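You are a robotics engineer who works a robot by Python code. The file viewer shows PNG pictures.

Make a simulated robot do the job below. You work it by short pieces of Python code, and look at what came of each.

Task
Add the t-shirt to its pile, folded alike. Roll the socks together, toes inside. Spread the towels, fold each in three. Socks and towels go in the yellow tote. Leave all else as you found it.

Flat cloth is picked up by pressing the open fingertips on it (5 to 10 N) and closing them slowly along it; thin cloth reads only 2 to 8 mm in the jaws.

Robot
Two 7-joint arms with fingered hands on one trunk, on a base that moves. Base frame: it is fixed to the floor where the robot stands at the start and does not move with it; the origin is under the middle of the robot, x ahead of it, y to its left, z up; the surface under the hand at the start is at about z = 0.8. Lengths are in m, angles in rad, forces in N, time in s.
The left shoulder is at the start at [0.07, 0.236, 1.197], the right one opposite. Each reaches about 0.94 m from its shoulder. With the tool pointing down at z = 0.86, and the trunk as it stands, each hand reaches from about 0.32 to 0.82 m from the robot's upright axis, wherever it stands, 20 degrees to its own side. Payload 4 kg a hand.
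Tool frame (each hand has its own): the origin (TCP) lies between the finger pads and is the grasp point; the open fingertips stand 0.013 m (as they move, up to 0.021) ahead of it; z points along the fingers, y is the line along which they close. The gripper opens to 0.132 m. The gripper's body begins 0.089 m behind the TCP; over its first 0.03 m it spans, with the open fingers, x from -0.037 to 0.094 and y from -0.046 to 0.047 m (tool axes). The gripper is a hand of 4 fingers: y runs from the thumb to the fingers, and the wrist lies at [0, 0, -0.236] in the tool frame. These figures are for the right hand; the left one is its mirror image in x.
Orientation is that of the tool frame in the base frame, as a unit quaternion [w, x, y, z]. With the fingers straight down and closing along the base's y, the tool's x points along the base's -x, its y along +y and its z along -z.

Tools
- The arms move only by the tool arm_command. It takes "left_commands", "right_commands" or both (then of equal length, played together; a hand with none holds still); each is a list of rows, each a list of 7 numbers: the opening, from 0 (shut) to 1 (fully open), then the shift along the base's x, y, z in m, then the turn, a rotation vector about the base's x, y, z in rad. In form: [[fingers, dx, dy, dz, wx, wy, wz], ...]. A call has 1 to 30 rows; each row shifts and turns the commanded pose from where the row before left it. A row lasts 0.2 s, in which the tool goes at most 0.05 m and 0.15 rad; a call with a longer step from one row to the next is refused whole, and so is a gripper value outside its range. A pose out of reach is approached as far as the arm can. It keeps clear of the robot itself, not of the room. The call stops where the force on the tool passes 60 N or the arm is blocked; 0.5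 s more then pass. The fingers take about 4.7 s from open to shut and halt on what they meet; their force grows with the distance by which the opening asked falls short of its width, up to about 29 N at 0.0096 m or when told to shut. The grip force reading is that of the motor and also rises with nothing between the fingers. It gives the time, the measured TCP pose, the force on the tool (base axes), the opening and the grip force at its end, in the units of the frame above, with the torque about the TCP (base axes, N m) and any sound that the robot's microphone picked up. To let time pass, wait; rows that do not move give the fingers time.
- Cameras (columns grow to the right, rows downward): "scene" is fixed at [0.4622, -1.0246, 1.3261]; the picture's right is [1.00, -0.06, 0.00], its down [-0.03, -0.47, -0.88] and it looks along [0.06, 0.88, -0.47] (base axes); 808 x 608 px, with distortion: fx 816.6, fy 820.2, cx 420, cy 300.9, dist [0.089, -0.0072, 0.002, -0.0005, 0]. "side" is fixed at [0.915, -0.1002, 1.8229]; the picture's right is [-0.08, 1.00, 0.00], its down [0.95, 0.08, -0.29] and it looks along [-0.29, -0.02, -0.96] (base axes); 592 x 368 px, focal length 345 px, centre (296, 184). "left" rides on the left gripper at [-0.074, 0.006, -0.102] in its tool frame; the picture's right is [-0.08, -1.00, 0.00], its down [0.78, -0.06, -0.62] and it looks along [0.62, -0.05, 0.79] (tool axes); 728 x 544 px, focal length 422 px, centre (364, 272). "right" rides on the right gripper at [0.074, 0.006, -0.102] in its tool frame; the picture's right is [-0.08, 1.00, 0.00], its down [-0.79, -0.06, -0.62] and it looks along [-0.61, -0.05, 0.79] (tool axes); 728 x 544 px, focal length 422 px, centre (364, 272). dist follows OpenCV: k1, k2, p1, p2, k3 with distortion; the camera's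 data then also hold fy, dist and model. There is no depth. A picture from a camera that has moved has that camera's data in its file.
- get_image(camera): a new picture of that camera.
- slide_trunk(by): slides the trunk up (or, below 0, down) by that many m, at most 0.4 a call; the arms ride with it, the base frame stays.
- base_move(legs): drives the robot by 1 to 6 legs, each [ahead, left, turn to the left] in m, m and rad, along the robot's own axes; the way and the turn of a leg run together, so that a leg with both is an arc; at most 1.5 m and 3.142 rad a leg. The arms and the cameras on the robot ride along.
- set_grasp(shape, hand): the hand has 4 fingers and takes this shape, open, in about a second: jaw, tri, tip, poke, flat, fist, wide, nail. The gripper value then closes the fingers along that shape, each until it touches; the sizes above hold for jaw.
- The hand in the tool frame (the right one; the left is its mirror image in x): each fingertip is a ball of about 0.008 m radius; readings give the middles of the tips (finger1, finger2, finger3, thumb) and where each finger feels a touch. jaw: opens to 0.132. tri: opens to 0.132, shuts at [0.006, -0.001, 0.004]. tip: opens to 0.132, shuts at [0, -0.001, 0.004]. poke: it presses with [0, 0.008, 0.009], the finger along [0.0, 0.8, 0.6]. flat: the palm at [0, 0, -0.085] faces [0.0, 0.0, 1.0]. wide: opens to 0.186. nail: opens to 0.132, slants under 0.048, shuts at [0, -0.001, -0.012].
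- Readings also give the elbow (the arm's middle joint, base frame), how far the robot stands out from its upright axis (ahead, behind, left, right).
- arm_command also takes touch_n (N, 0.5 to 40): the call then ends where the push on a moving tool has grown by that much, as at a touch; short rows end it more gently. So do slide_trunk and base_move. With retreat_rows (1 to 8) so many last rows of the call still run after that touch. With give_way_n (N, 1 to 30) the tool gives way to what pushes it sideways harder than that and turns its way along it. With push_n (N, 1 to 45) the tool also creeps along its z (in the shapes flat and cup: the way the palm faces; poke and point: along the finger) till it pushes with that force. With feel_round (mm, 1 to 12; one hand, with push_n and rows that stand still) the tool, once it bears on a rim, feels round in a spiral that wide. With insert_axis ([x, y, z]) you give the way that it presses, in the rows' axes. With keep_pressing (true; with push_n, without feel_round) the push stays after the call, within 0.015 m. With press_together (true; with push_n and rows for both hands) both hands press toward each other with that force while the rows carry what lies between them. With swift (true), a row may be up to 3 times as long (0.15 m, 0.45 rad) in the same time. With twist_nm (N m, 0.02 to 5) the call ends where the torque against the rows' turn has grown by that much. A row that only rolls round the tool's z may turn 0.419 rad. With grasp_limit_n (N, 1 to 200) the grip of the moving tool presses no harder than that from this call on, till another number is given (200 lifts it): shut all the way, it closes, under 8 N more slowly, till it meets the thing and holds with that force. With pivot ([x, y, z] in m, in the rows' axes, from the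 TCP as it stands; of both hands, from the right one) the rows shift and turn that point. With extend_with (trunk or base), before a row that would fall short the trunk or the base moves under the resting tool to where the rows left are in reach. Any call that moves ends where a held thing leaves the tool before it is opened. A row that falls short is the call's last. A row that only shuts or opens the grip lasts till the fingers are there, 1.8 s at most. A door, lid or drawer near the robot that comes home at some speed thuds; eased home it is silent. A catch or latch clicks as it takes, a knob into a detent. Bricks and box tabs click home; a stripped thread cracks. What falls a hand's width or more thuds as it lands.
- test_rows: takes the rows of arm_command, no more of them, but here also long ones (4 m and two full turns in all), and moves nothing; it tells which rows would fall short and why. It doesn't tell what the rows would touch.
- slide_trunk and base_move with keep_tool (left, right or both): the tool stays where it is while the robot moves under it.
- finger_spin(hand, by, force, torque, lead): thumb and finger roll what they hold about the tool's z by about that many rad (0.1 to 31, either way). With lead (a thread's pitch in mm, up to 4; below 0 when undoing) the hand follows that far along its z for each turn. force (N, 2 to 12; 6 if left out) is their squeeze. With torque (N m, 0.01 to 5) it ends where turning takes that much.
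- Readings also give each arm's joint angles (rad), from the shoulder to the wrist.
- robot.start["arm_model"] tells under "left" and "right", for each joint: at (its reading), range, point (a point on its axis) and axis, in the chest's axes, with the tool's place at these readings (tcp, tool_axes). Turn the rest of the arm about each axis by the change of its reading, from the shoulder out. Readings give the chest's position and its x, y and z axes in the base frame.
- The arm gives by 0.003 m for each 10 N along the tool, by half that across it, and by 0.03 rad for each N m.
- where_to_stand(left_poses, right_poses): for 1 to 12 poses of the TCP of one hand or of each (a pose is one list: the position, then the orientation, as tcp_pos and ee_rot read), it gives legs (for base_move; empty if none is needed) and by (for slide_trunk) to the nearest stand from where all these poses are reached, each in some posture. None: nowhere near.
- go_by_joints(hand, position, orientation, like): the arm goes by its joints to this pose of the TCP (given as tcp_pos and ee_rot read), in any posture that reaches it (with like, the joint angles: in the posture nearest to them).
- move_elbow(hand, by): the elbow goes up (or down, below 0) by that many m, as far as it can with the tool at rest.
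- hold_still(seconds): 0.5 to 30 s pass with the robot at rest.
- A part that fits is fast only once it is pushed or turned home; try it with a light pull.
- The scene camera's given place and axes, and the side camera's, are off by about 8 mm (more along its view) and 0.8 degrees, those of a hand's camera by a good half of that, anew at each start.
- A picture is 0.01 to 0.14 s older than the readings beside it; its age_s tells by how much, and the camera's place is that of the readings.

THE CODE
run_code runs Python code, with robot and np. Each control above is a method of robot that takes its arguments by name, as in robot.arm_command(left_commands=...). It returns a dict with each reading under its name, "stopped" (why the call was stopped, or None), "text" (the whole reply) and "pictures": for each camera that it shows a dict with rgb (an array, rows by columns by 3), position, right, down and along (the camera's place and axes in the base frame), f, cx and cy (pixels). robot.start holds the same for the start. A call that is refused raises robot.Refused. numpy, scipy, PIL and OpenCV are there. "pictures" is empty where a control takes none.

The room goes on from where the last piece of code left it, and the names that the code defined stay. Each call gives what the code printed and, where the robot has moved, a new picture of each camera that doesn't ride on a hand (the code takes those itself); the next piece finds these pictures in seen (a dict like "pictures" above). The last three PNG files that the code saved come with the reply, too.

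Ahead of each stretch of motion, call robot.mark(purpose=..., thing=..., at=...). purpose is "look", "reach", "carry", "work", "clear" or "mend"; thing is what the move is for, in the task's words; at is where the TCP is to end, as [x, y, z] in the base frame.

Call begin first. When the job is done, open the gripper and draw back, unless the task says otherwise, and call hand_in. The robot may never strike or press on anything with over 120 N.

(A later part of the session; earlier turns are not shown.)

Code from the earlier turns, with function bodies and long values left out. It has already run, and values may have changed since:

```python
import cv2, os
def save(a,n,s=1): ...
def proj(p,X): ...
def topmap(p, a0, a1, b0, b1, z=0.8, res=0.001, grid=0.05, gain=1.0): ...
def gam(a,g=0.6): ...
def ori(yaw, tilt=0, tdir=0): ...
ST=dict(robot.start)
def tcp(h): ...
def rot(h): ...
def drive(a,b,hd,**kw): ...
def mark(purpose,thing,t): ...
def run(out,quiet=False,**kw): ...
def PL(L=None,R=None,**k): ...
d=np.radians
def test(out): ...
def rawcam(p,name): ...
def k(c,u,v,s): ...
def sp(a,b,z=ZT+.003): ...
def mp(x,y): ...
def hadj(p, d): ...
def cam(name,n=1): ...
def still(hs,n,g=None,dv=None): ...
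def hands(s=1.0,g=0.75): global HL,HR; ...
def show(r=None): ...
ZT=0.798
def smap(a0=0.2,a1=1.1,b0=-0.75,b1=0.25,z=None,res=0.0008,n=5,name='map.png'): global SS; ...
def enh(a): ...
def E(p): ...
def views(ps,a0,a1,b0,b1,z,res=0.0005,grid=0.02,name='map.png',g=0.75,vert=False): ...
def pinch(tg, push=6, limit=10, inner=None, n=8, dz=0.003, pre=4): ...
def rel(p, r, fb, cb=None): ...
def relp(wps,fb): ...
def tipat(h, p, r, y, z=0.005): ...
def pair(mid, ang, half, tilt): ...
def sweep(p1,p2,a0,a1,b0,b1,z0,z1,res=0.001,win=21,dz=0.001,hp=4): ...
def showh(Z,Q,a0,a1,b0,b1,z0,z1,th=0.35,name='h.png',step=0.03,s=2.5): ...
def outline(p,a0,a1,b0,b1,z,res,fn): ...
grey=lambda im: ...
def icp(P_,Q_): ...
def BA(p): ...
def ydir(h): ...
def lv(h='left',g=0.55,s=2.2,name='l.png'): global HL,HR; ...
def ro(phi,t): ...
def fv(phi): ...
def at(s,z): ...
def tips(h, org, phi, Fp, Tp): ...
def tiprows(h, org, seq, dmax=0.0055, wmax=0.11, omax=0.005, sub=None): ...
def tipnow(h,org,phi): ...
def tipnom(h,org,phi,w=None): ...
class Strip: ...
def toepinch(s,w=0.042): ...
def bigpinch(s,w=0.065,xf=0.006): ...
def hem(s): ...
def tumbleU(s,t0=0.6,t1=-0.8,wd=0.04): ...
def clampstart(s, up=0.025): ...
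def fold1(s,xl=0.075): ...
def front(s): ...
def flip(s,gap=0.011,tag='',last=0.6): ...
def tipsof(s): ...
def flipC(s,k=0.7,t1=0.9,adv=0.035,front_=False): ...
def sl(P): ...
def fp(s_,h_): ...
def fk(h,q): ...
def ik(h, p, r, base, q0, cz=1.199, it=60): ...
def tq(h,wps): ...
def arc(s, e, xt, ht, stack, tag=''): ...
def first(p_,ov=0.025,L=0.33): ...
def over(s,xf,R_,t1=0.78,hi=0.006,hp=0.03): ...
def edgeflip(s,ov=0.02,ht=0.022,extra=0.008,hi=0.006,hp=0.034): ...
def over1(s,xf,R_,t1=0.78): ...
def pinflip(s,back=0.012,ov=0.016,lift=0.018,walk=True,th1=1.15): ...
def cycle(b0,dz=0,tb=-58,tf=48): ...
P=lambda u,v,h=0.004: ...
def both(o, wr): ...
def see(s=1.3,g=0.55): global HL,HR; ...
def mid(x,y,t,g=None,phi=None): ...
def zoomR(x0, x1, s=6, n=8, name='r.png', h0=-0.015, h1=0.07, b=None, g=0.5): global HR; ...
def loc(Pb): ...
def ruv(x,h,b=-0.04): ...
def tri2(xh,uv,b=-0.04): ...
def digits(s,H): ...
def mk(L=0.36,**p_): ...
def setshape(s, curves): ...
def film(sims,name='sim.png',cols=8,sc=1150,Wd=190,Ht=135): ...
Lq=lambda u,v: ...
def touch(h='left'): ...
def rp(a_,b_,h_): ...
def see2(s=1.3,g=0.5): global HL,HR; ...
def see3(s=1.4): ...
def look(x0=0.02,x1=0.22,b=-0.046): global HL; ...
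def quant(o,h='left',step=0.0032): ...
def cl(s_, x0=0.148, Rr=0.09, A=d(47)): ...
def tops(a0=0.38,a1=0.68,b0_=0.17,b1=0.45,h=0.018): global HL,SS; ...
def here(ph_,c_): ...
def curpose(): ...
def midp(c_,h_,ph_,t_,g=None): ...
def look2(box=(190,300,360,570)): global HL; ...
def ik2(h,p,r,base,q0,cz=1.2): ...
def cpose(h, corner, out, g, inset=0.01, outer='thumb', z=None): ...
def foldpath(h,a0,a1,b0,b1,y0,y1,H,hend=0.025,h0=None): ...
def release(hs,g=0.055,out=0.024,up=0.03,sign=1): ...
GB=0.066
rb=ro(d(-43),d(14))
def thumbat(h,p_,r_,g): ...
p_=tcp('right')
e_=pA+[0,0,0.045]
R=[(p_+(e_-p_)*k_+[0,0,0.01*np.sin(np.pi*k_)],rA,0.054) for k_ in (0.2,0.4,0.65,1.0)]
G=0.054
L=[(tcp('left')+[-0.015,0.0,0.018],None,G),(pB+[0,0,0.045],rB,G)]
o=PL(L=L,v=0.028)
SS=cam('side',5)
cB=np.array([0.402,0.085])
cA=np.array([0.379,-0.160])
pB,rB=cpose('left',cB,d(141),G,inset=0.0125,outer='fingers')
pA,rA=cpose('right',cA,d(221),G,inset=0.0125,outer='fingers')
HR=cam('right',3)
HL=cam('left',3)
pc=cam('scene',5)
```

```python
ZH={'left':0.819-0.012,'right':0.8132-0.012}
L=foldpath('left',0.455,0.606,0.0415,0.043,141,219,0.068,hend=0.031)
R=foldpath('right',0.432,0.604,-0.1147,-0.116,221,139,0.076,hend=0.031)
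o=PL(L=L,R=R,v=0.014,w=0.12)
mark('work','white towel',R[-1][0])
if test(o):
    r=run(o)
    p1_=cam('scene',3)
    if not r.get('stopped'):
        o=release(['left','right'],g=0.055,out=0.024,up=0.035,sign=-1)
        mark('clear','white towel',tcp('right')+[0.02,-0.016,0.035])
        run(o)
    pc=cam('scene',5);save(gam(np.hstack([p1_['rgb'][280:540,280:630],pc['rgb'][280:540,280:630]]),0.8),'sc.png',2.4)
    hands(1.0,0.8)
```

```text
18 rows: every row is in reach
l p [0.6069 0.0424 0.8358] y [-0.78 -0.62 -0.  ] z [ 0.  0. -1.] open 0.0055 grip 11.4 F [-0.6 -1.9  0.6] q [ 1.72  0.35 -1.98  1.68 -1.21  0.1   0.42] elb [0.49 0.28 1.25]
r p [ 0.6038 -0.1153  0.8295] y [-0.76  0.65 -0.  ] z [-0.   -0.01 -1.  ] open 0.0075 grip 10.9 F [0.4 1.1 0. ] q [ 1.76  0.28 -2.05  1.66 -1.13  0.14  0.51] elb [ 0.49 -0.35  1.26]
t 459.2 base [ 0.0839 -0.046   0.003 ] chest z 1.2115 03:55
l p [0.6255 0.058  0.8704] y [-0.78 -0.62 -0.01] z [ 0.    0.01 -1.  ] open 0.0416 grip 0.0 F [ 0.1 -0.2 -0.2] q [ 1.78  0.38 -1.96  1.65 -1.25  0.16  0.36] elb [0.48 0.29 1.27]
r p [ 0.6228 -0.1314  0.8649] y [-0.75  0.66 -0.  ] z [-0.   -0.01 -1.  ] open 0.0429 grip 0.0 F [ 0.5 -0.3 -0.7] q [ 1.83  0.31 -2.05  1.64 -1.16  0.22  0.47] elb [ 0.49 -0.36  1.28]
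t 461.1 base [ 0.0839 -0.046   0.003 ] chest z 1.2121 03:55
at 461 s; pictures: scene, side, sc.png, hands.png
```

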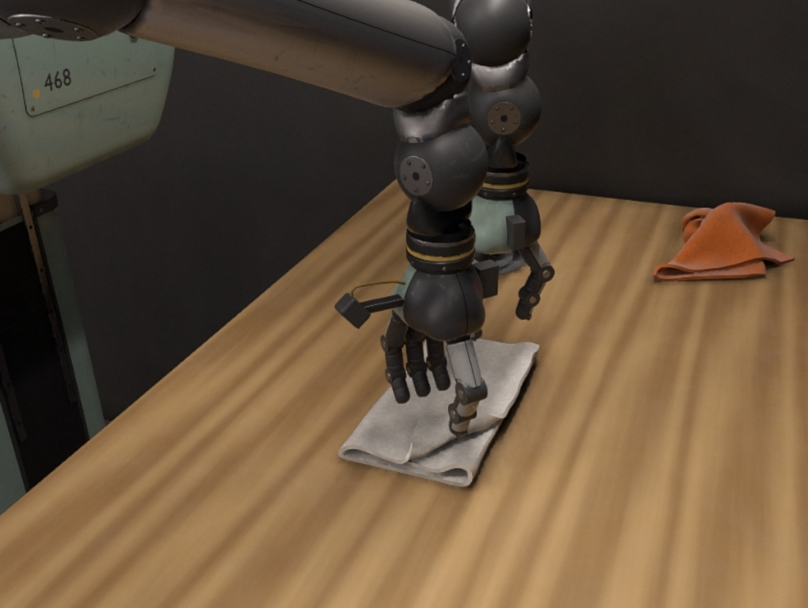

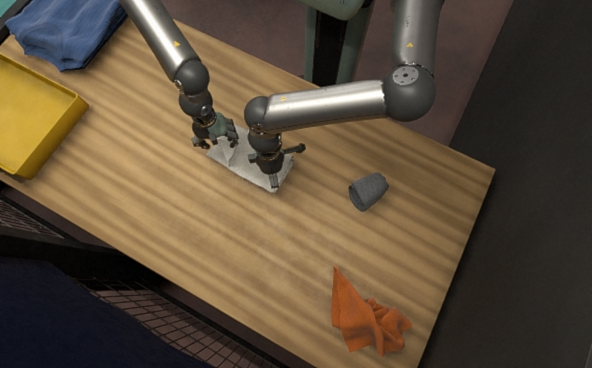

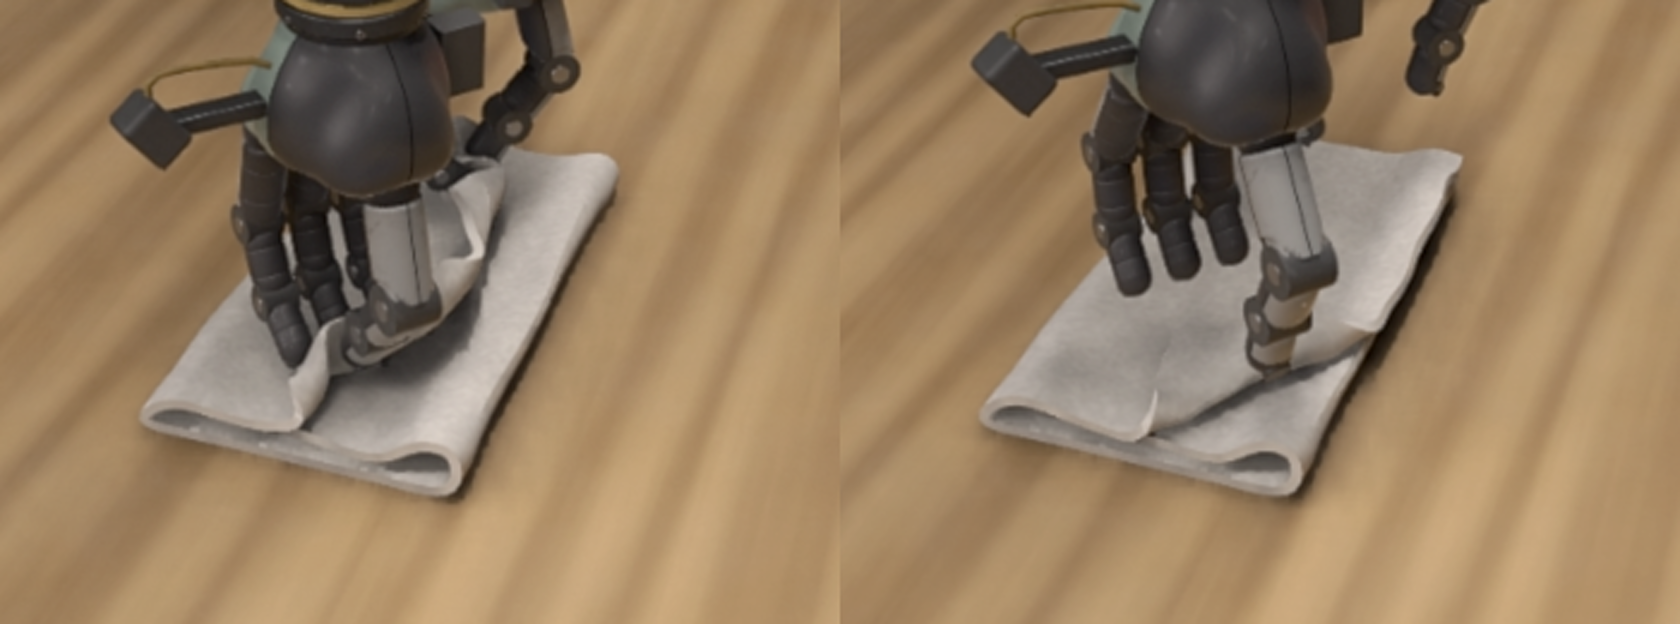

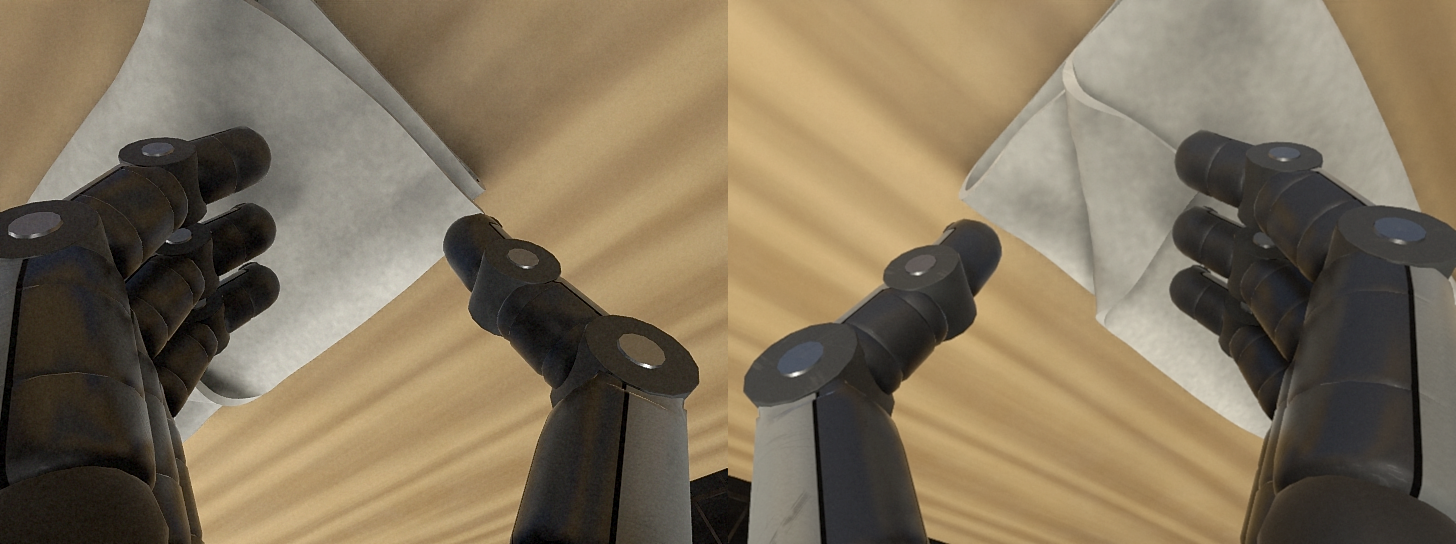

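```python
HR=cam('right',4);pc=cam('scene',6);SS=cam('side',6)
views([HR,pc,SS],0.50,0.70,-0.20,0.0,ZT+0.018,res=0.0004,grid=0.02,g=0.9)
print(tcp('right'),ST['right_opening'])
```

```text
[ 0.6228 -0.1314  0.8649] 0.0429
at 461 s; pictures: map.png
```

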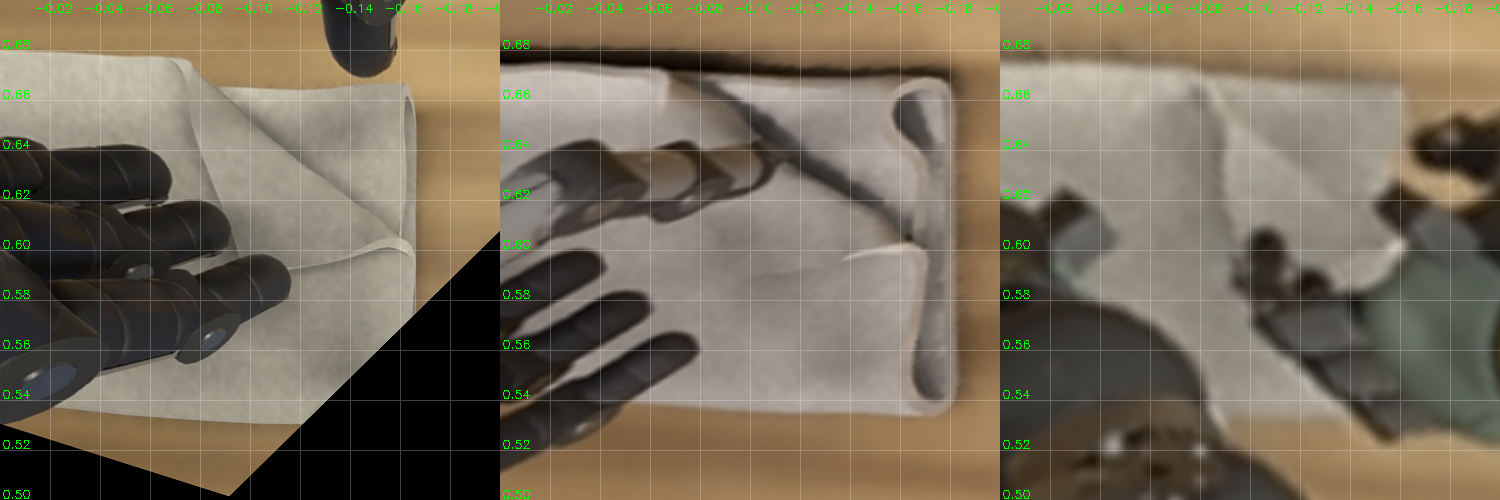

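```python
GB=0.062;rb=ro(d(-42),d(-14))
def fingat(h,p_,r_,g): return tipat(h,[p_[0],p_[1],ZT+p_[2]],r_,(g/2+0.008),0.0045)
R=[(fingat('right',(0.577,-0.085,0.047),rb,GB),rb,GB),(fingat('right',(0.577,-0.085,0.0245),rb,GB),rb,GB),(fingat('right',(0.62,-0.122,0.025),rb,GB),rb,GB),(fingat('right',(0.672,-0.167,0.036),rb,GB),rb,GB)]
p_=tcp('left');e_=np.array([0.52,0.17,0.97])
L=[(p_+(e_-p_)*k_,ori(d(219-19*k_)),0.04) for k_ in (0.25,0.4,0.7,1.0)]
o=PL(L=L,R=R,v=0.011,w=0.1,smooth=False)
mark('mend','white towel',R[-1][0])
if test(o): run(o)
pc=cam('scene',5);SS=cam('side',5);save(gam(pc['rgb'][280:540,280:630],0.8),'sc.png',3)
views([pc,SS],0.48,0.72,-0.22,0.14,ZT+0.012,res=0.0005,grid=0.04,g=0.9,name='m2.png')
hands(1.0,0.8)
```

```text
20 rows: every row is in reach
l p [0.5198 0.1704 0.9698] y [-0.94 -0.34  0.  ] z [-0. -0. -1.] open 0.0400 grip 0.1 F [ 0.2 -0.1 -0.3] q [ 2.18  0.78 -2.09  2.2  -1.27  0.31  0.13] elb [0.38 0.41 1.35]
r p [ 0.6996 -0.191   0.8467] y [-0.72  0.65 -0.25] z [ 0.18 -0.16 -0.97] open 0.0611 grip 0.0 F [ 0.8 -0.2 -0.6] q [ 1.82  0.26 -2.17  1.5  -1.15  0.04  0.38] elb [ 0.49 -0.35  1.28]
t 465.7 base [ 0.0839 -0.046   0.003 ] chest z 1.2118 03:58
at 466 s; pictures: scene, side, sc.png, m2.png, hands.png
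```

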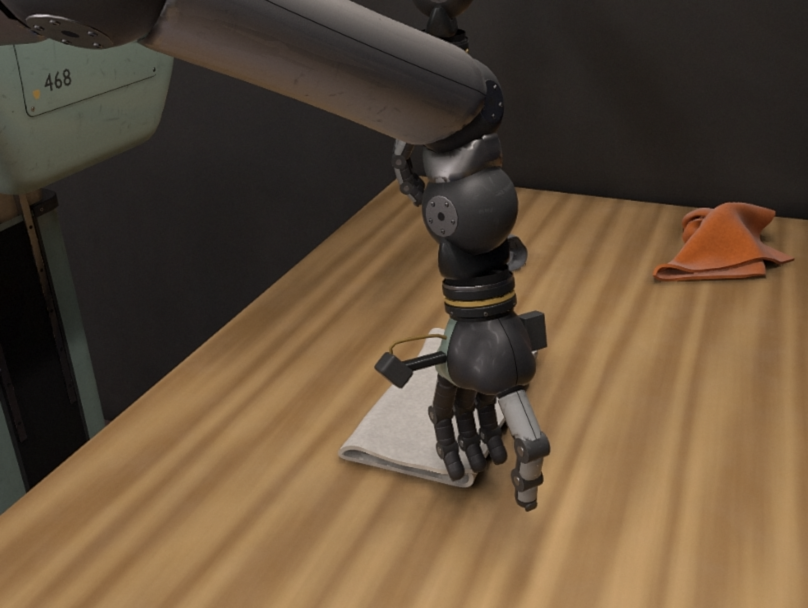

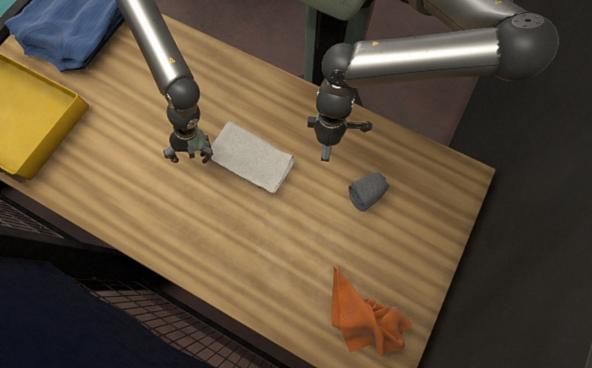

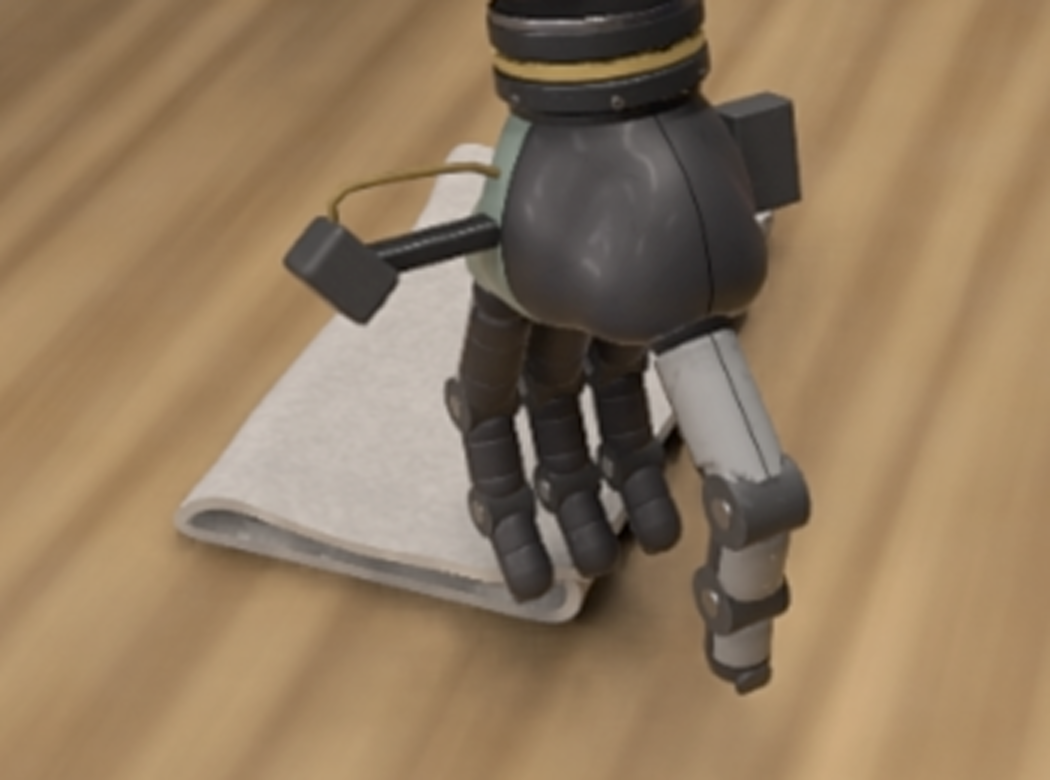

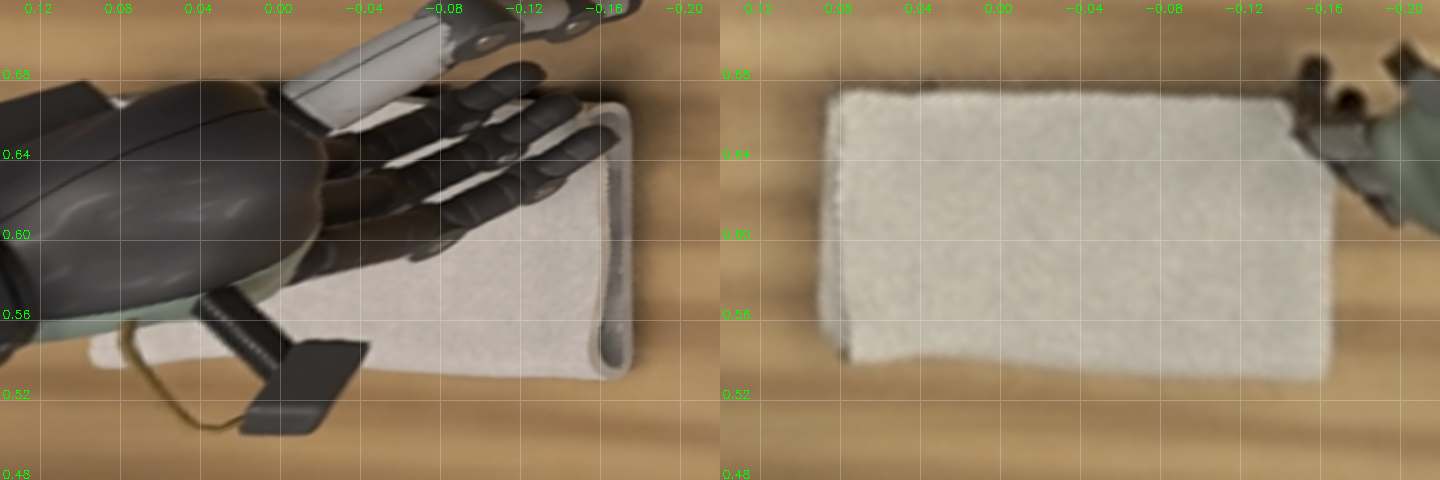

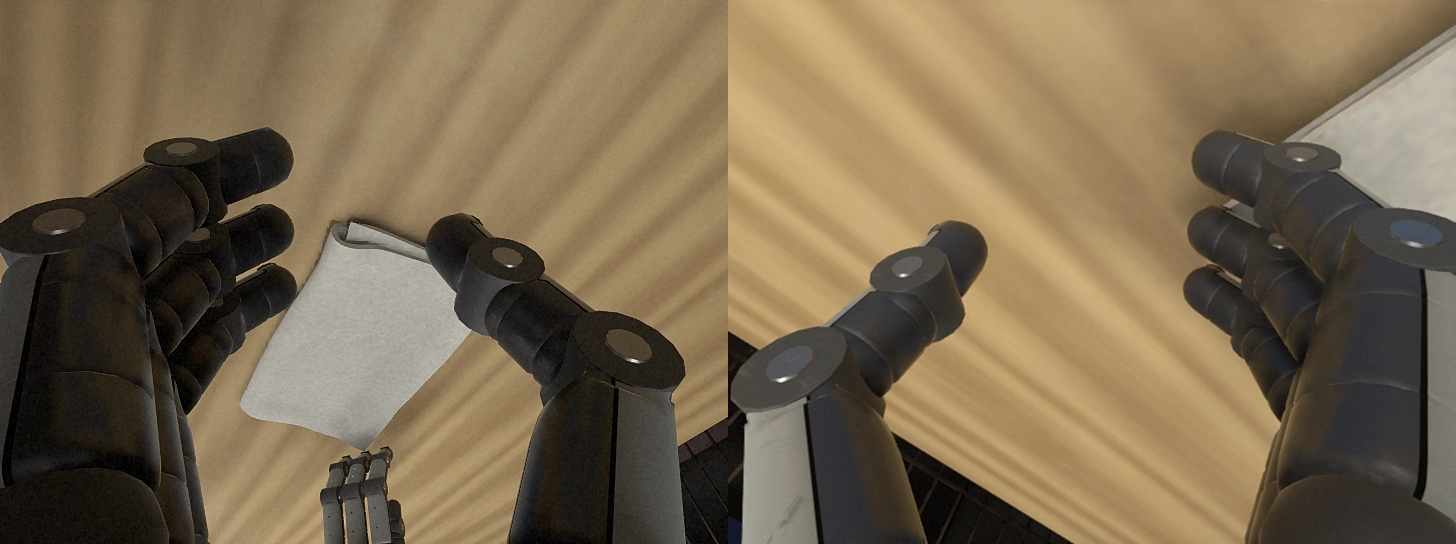

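```python
save(gam(SS['rgb'][0:130,270:400],0.6),'m2.png',6)
save(gam(pc['rgb'][0:520,0:260],0.5),'sc.png',1.8)
save(gam(topmap(SS,0.6,1.05,-1.05,-0.5,z=0.868,res=0.0006,grid=0.05),0.9),'map.png')
print(robot.start['text'][:1500])
```

```text
clock: 0.0
left_tcp_pos: [0.5268, 0.1865, 1.0111]
left_ee_rot: [-0.001, -0.001, 1.0, -0.004]
left_ft_force: [0.0, 0.0, 0.0]
left_ft_torque: [0.0, 0.0, 0.0]
left_opening: 0.1318
left_finger_force: 0.1
left_shape: jaw
left_fingertips: [[-0.0226, 0.0742, 0.0058], [-0.0003, 0.0746, 0.0058], [0.0235, 0.074, 0.005], [0.0001, -0.0758, 0.0043]]
left_joint angles: [2.258, 0.546, -2.155, 1.817, -1.236, 0.515, -1.953]
left_elbow: [0.321, 0.3939, 1.3809]
right_tcp_pos: [0.4479, -0.1902, 1.0438]
right_ee_rot: [-0.004, 0.003, 1.0, -0.001]
right_ft_force: [0.0, 0.0, 0.0]
right_ft_torque: [0.0, 0.0, 0.0]
right_opening: 0.1318
right_finger_force: 0.1
right_shape: jaw
right_fingertips: [[0.0237, 0.0738, 0.0046], [-0.0003, 0.0742, 0.005], [-0.0231, 0.0732, 0.005], [-0.0001, -0.0748, 0.0044]]
right_joint angles: [2.454, 0.634, -2.166, 2.105, -1.211, 0.585, 1.368]
right_elbow: [0.2711, -0.4201, 1.4141]
trunk travel left (down, up): [-0.676, 0.264]
robot x, y, heading: [0.0007, 0.0008, -0.0]
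stands out: [0.63, 0.29, 0.47, 0.5]
chest position: [0.0044, -0.0001, 1.1966]
chest axes: [[1.0, 0.0, -0.0034], [0.0, 1.0, 0.0001], [0.0034, -0.0001, 1.0]]
at 466 s; pictures: m2.png, sc.png, map.png
```

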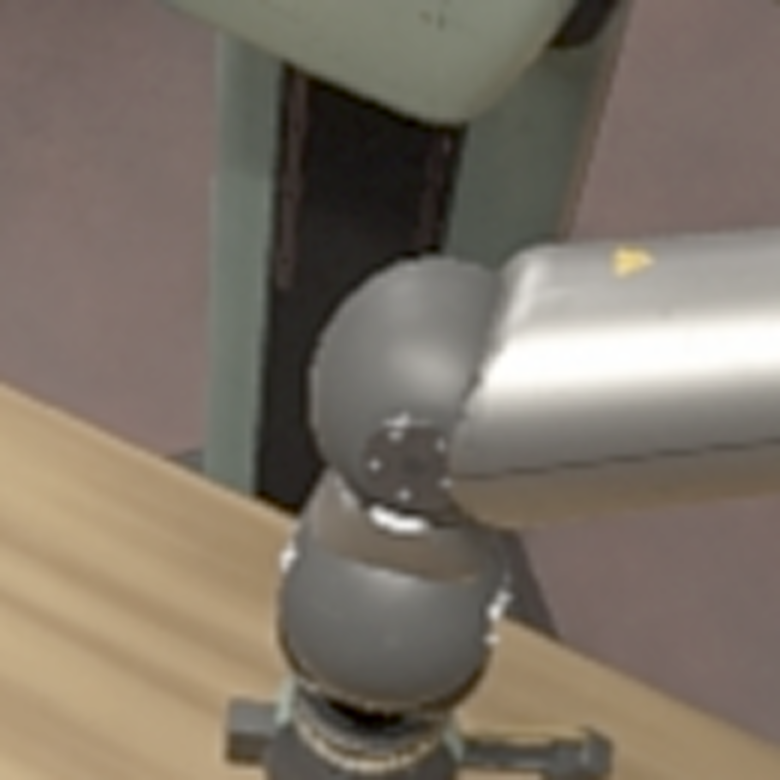

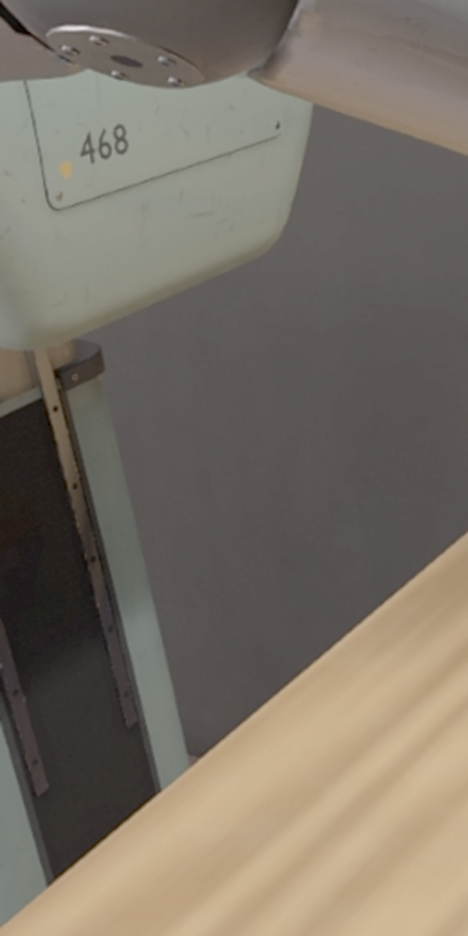

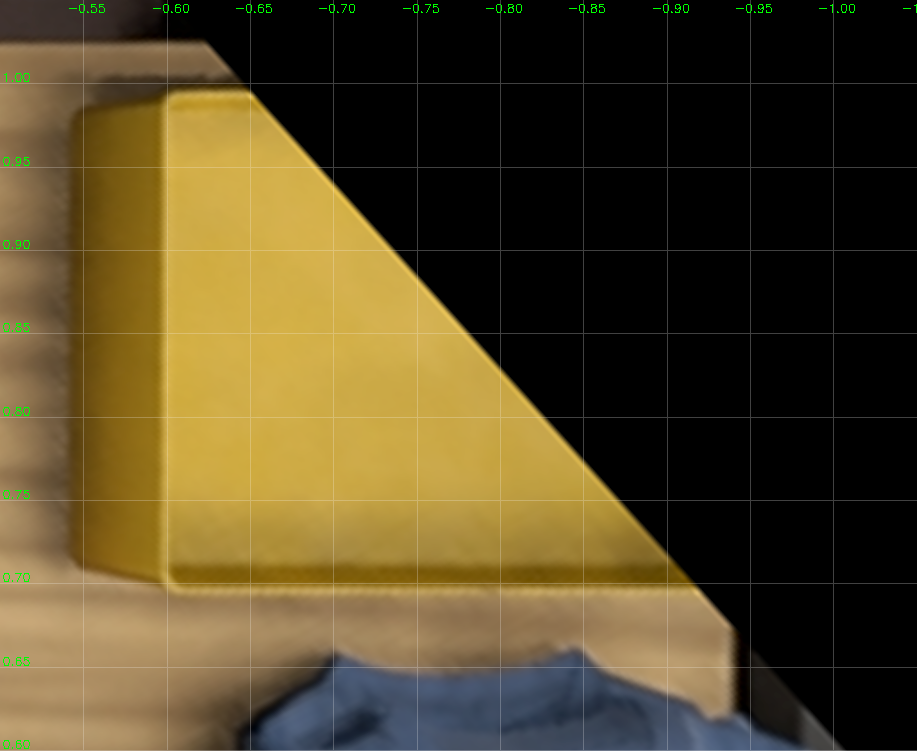

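```python
org=np.array([0.536,-0.040]);ph=d(-1.5)
P1=tips('right',org,ph,(-0.016,0.045),(0.048,0.056))
R=[(tcp('right')+[-0.005,0.005,0.025],None,P1[2]),((0.62,-0.11,0.885),ori(d(162),d(11),0),P1[2]),P1]
L=[((0.515,0.168,0.97),ori(d(198),d(6),d(-80)),0.06),((0.505,0.16,0.97),ori(d(192),d(30),d(-80)),0.08),((0.50,0.15,0.97),ori(d(188),d(50),d(-80)),0.08)]
o=PL(L=L,R=R,v=0.025,w=0.13)
mark('reach','white towel',P1[0])
if test(o): run(o)
HL=cam('left',3);HR=cam('right',3)
uv=proj(HL,np.array([0.4622,-1.0246,1.3261]));print(uv)
im=gam(HL['rgb'],0.6).copy();cv2.circle(im,(int(uv[0]),int(uv[1])),25,(255,0,0),1);save(im[::-1,::-1].copy(),'l.png',1.8)
views([HR],0.50,0.70,-0.14,0.1,ZT+0.012,res=0.0003,grid=0.02,g=0.9)
```

```text
11 rows: every row is in reach
l p [0.5006 0.1494 0.9698] y [-0.99 -0.15 -0.03] z [ 0.14 -0.76 -0.64] open 0.0780 grip 0.2 F [-1.  -1.3 -0.1] q [ 1.98  1.5  -2.12  2.27 -0.7   0.42 -0.54] elb [0.21 0.53 1.22]
r p [ 0.5497 -0.0402  0.8516] y [-0.99  0.03 -0.17] z [ 0.17 -0.01 -0.99] open 0.0473 grip 0.0 F [ 0.6 -0.5 -0.4] q [ 1.87  0.09 -2.07  1.89 -1.08 -0.03  0.22] elb [ 0.49 -0.29  1.3 ]
t 468.9 base [ 0.0839 -0.0461  0.003 ] chest z 1.2119 03:59
[420.9761 425.6713]
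at 469 s; pictures: scene, side, l.png, map.png
```

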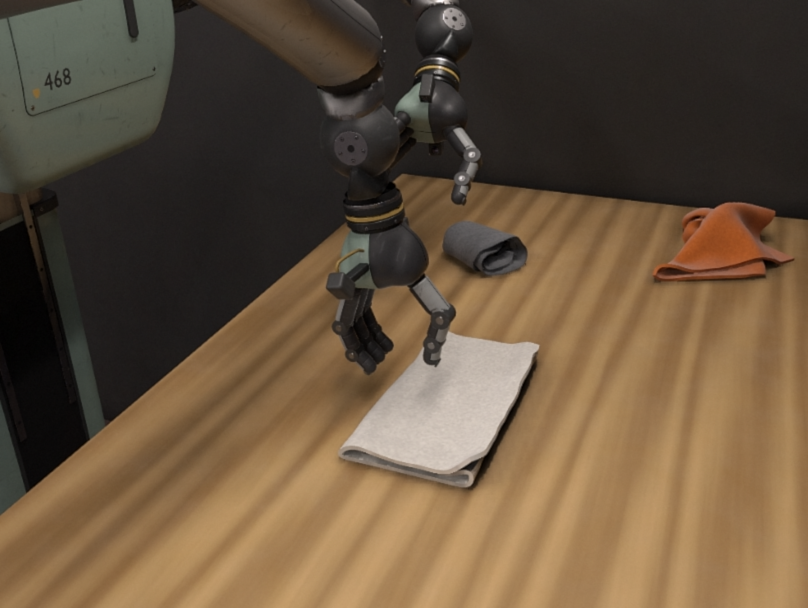

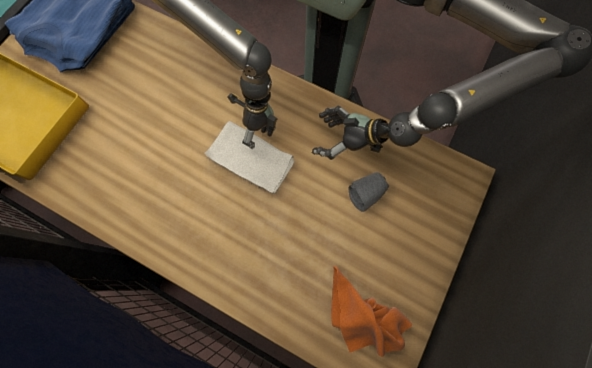

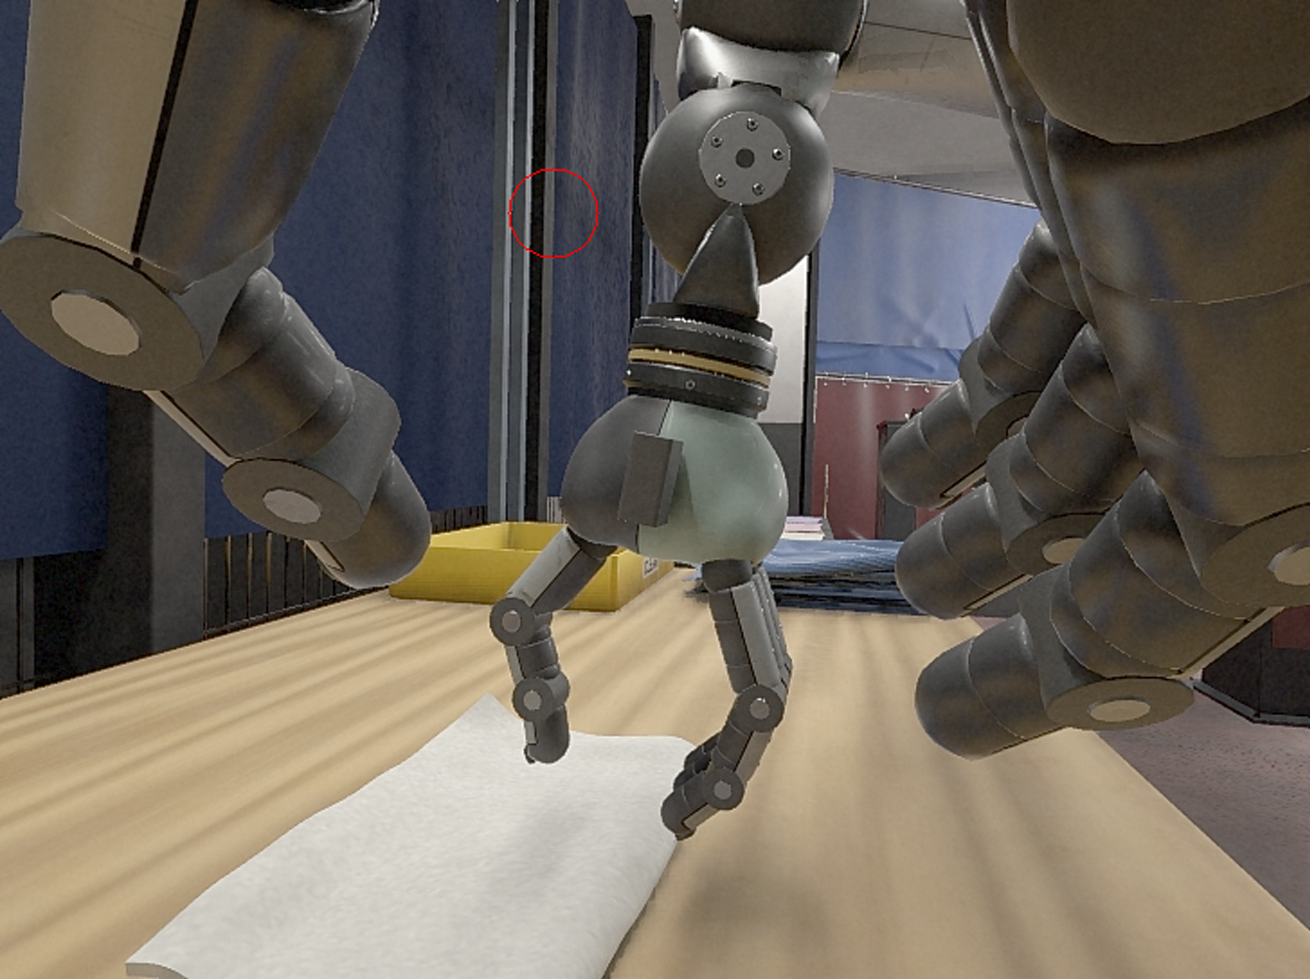

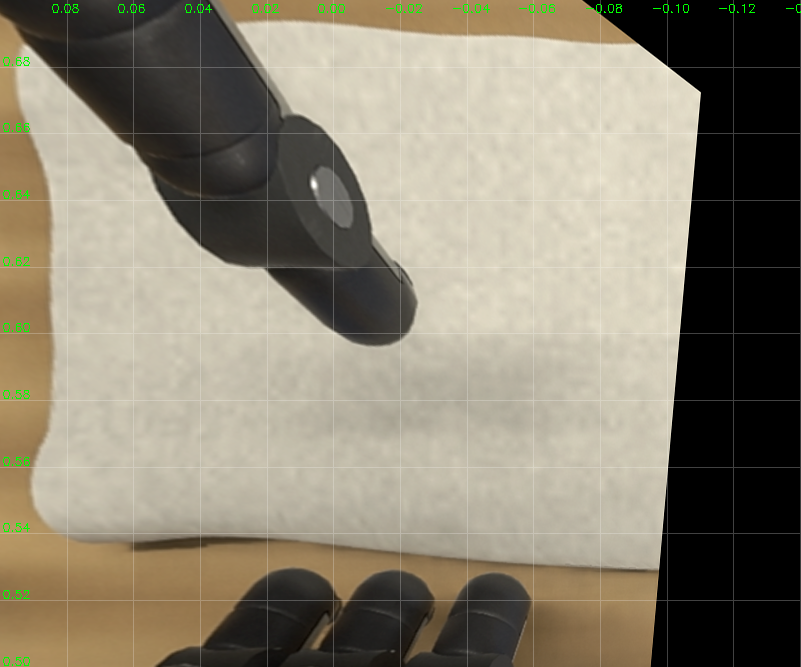

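```python
org=np.array([0.532,-0.040])
cur=tipnom('right',np.r_[org,0],ph)
seq=[(ph,cur[0],cur[1]),(ph,(-0.013,0.0088),(0.049,0.0195)),(ph,(0.008,0.0088),(0.049,0.0185)),(ph,(0.0245,0.0115),(0.049,0.0185))]
o=quant(tiprows('right',org,seq,dmax=0.008,omax=0.005),'right')
g_=o['right'][-1][0];o['right']+= [[0.,0,0,0,0,0,0]]*2
mark('reach','white towel',tips('right',org,*seq[-1])[0])
if test(o): run(o,grasp_limit_n=12)
print(ST['right_fingertips'])
HR=cam('right',3);HL=cam('left',3)
save(gam(np.hstack([HL['rgb'][::-1,::-1],HR['rgb']]),0.7),'hands.png',1.2)
pc=cam('scene',5);save(gam(pc['rgb'][280:540,280:630],0.8),'sc.png',3)
```

```text
16 rows: every row is in reach
l p [0.5004 0.1496 0.9699] y [-0.99 -0.15 -0.03] z [ 0.14 -0.76 -0.64] open 0.0780 grip 0.1 F [-1.1 -1.2 -0.1] q [ 1.98  1.5  -2.12  2.27 -0.7   0.43 -0.54] elb [0.21 0.53 1.22]
r p [ 0.5667 -0.0415  0.8168] y [-0.96  0.02 -0.27] z [ 0.27 -0.   -0.96] open 0.0075 grip 12.1 F [ 0.4 -0.1  0.8] q [ 1.81  0.06 -2.14  1.88 -1.03 -0.2   0.23] elb [ 0.5  -0.28  1.28]
t 473.4 base [ 0.0839 -0.046   0.003 ] chest z 1.2114 03:59
[[0.0231, 0.0061, 0.0033], [0.0008, 0.0142, 0.0061], [-0.0226, 0.0065, 0.0033], [-0.0004, -0.0113, 0.0008]]
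at 473 s; pictures: scene, side, hands.png, sc.png
```

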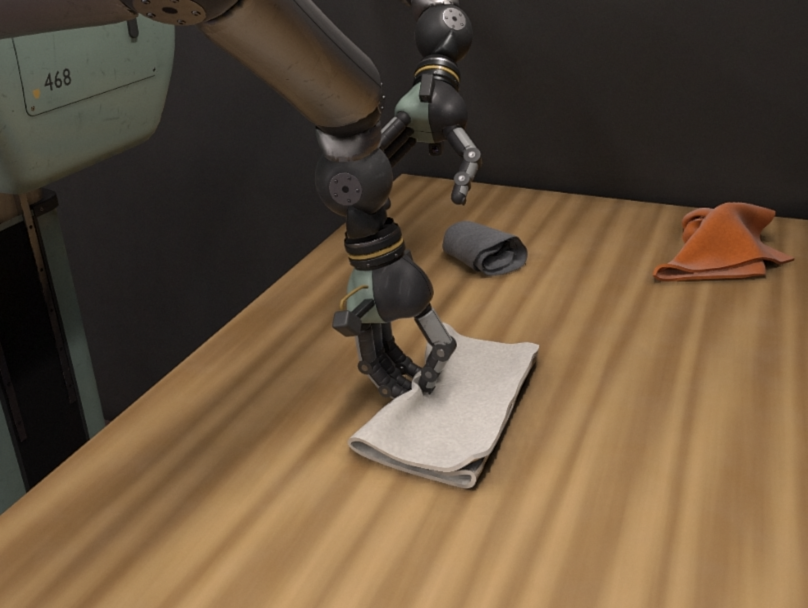

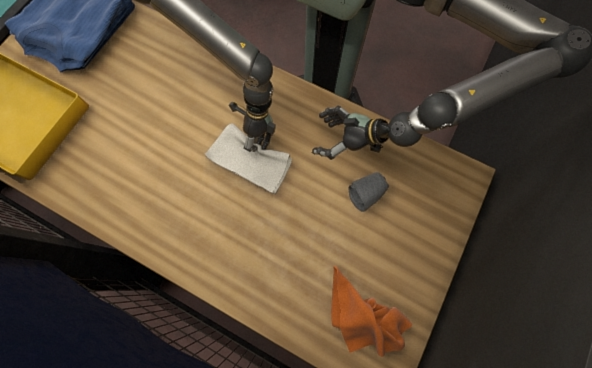

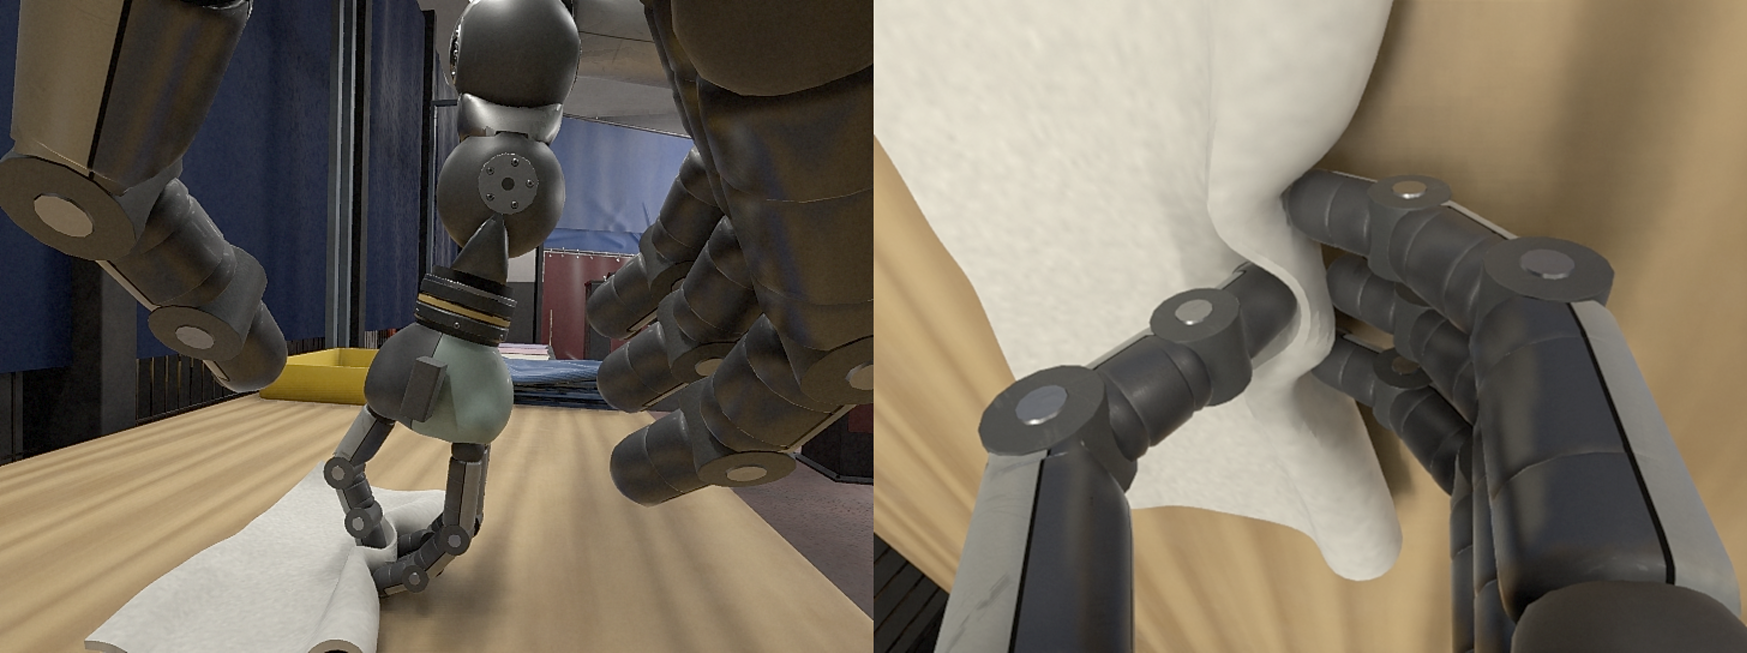

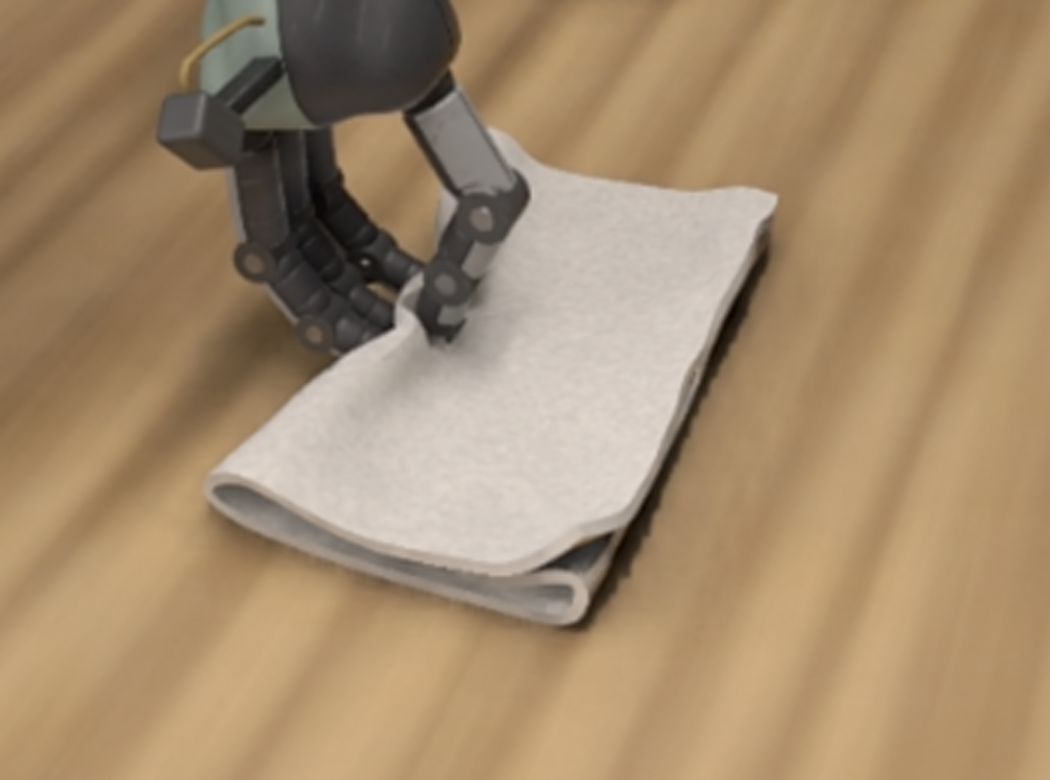

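```python
p_=tcp('right')
R=[(p_+[0.008,0,0.03],ro(ph,d(-20))),(p_+[0.035,0,0.07],ro(ph,d(-25)))]
o=PL(R=R,v=0.014,w=0.1)
mark('carry','white towel',R[-1][0])
r=run(o)
HR=cam('right',3);HL=cam('left',3)
save(gam(np.hstack([HL['rgb'][::-1,::-1],HR['rgb']]),0.7),'hands.png',1.2)
pc=cam('scene',5);save(gam(pc['rgb'][280:540,280:630],0.8),'sc.png',3)
```

```text
l p [0.5006 0.1494 0.9699] y [-0.99 -0.15 -0.03] z [ 0.13 -0.76 -0.64] open 0.0780 grip 0.0 F [-1.3 -1.1  0. ] q [ 1.98  1.5  -2.12  2.27 -0.7   0.43 -0.54] elb [0.21 0.53 1.22]
r p [ 0.6022 -0.0419  0.8861] y [-0.91  0.02 -0.42] z [ 0.42 -0.02 -0.91] open 0.0065 grip 11.6 F [ 0.4 -0.2 -0.7] q [ 1.94  0.06 -2.09  1.93 -1.12 -0.24  0.28] elb [ 0.48 -0.28  1.32]
t 475.1 base [ 0.0839 -0.046   0.003 ] chest z 1.2114 04:00
at 475 s; pictures: scene, side, hands.png, sc.png
```

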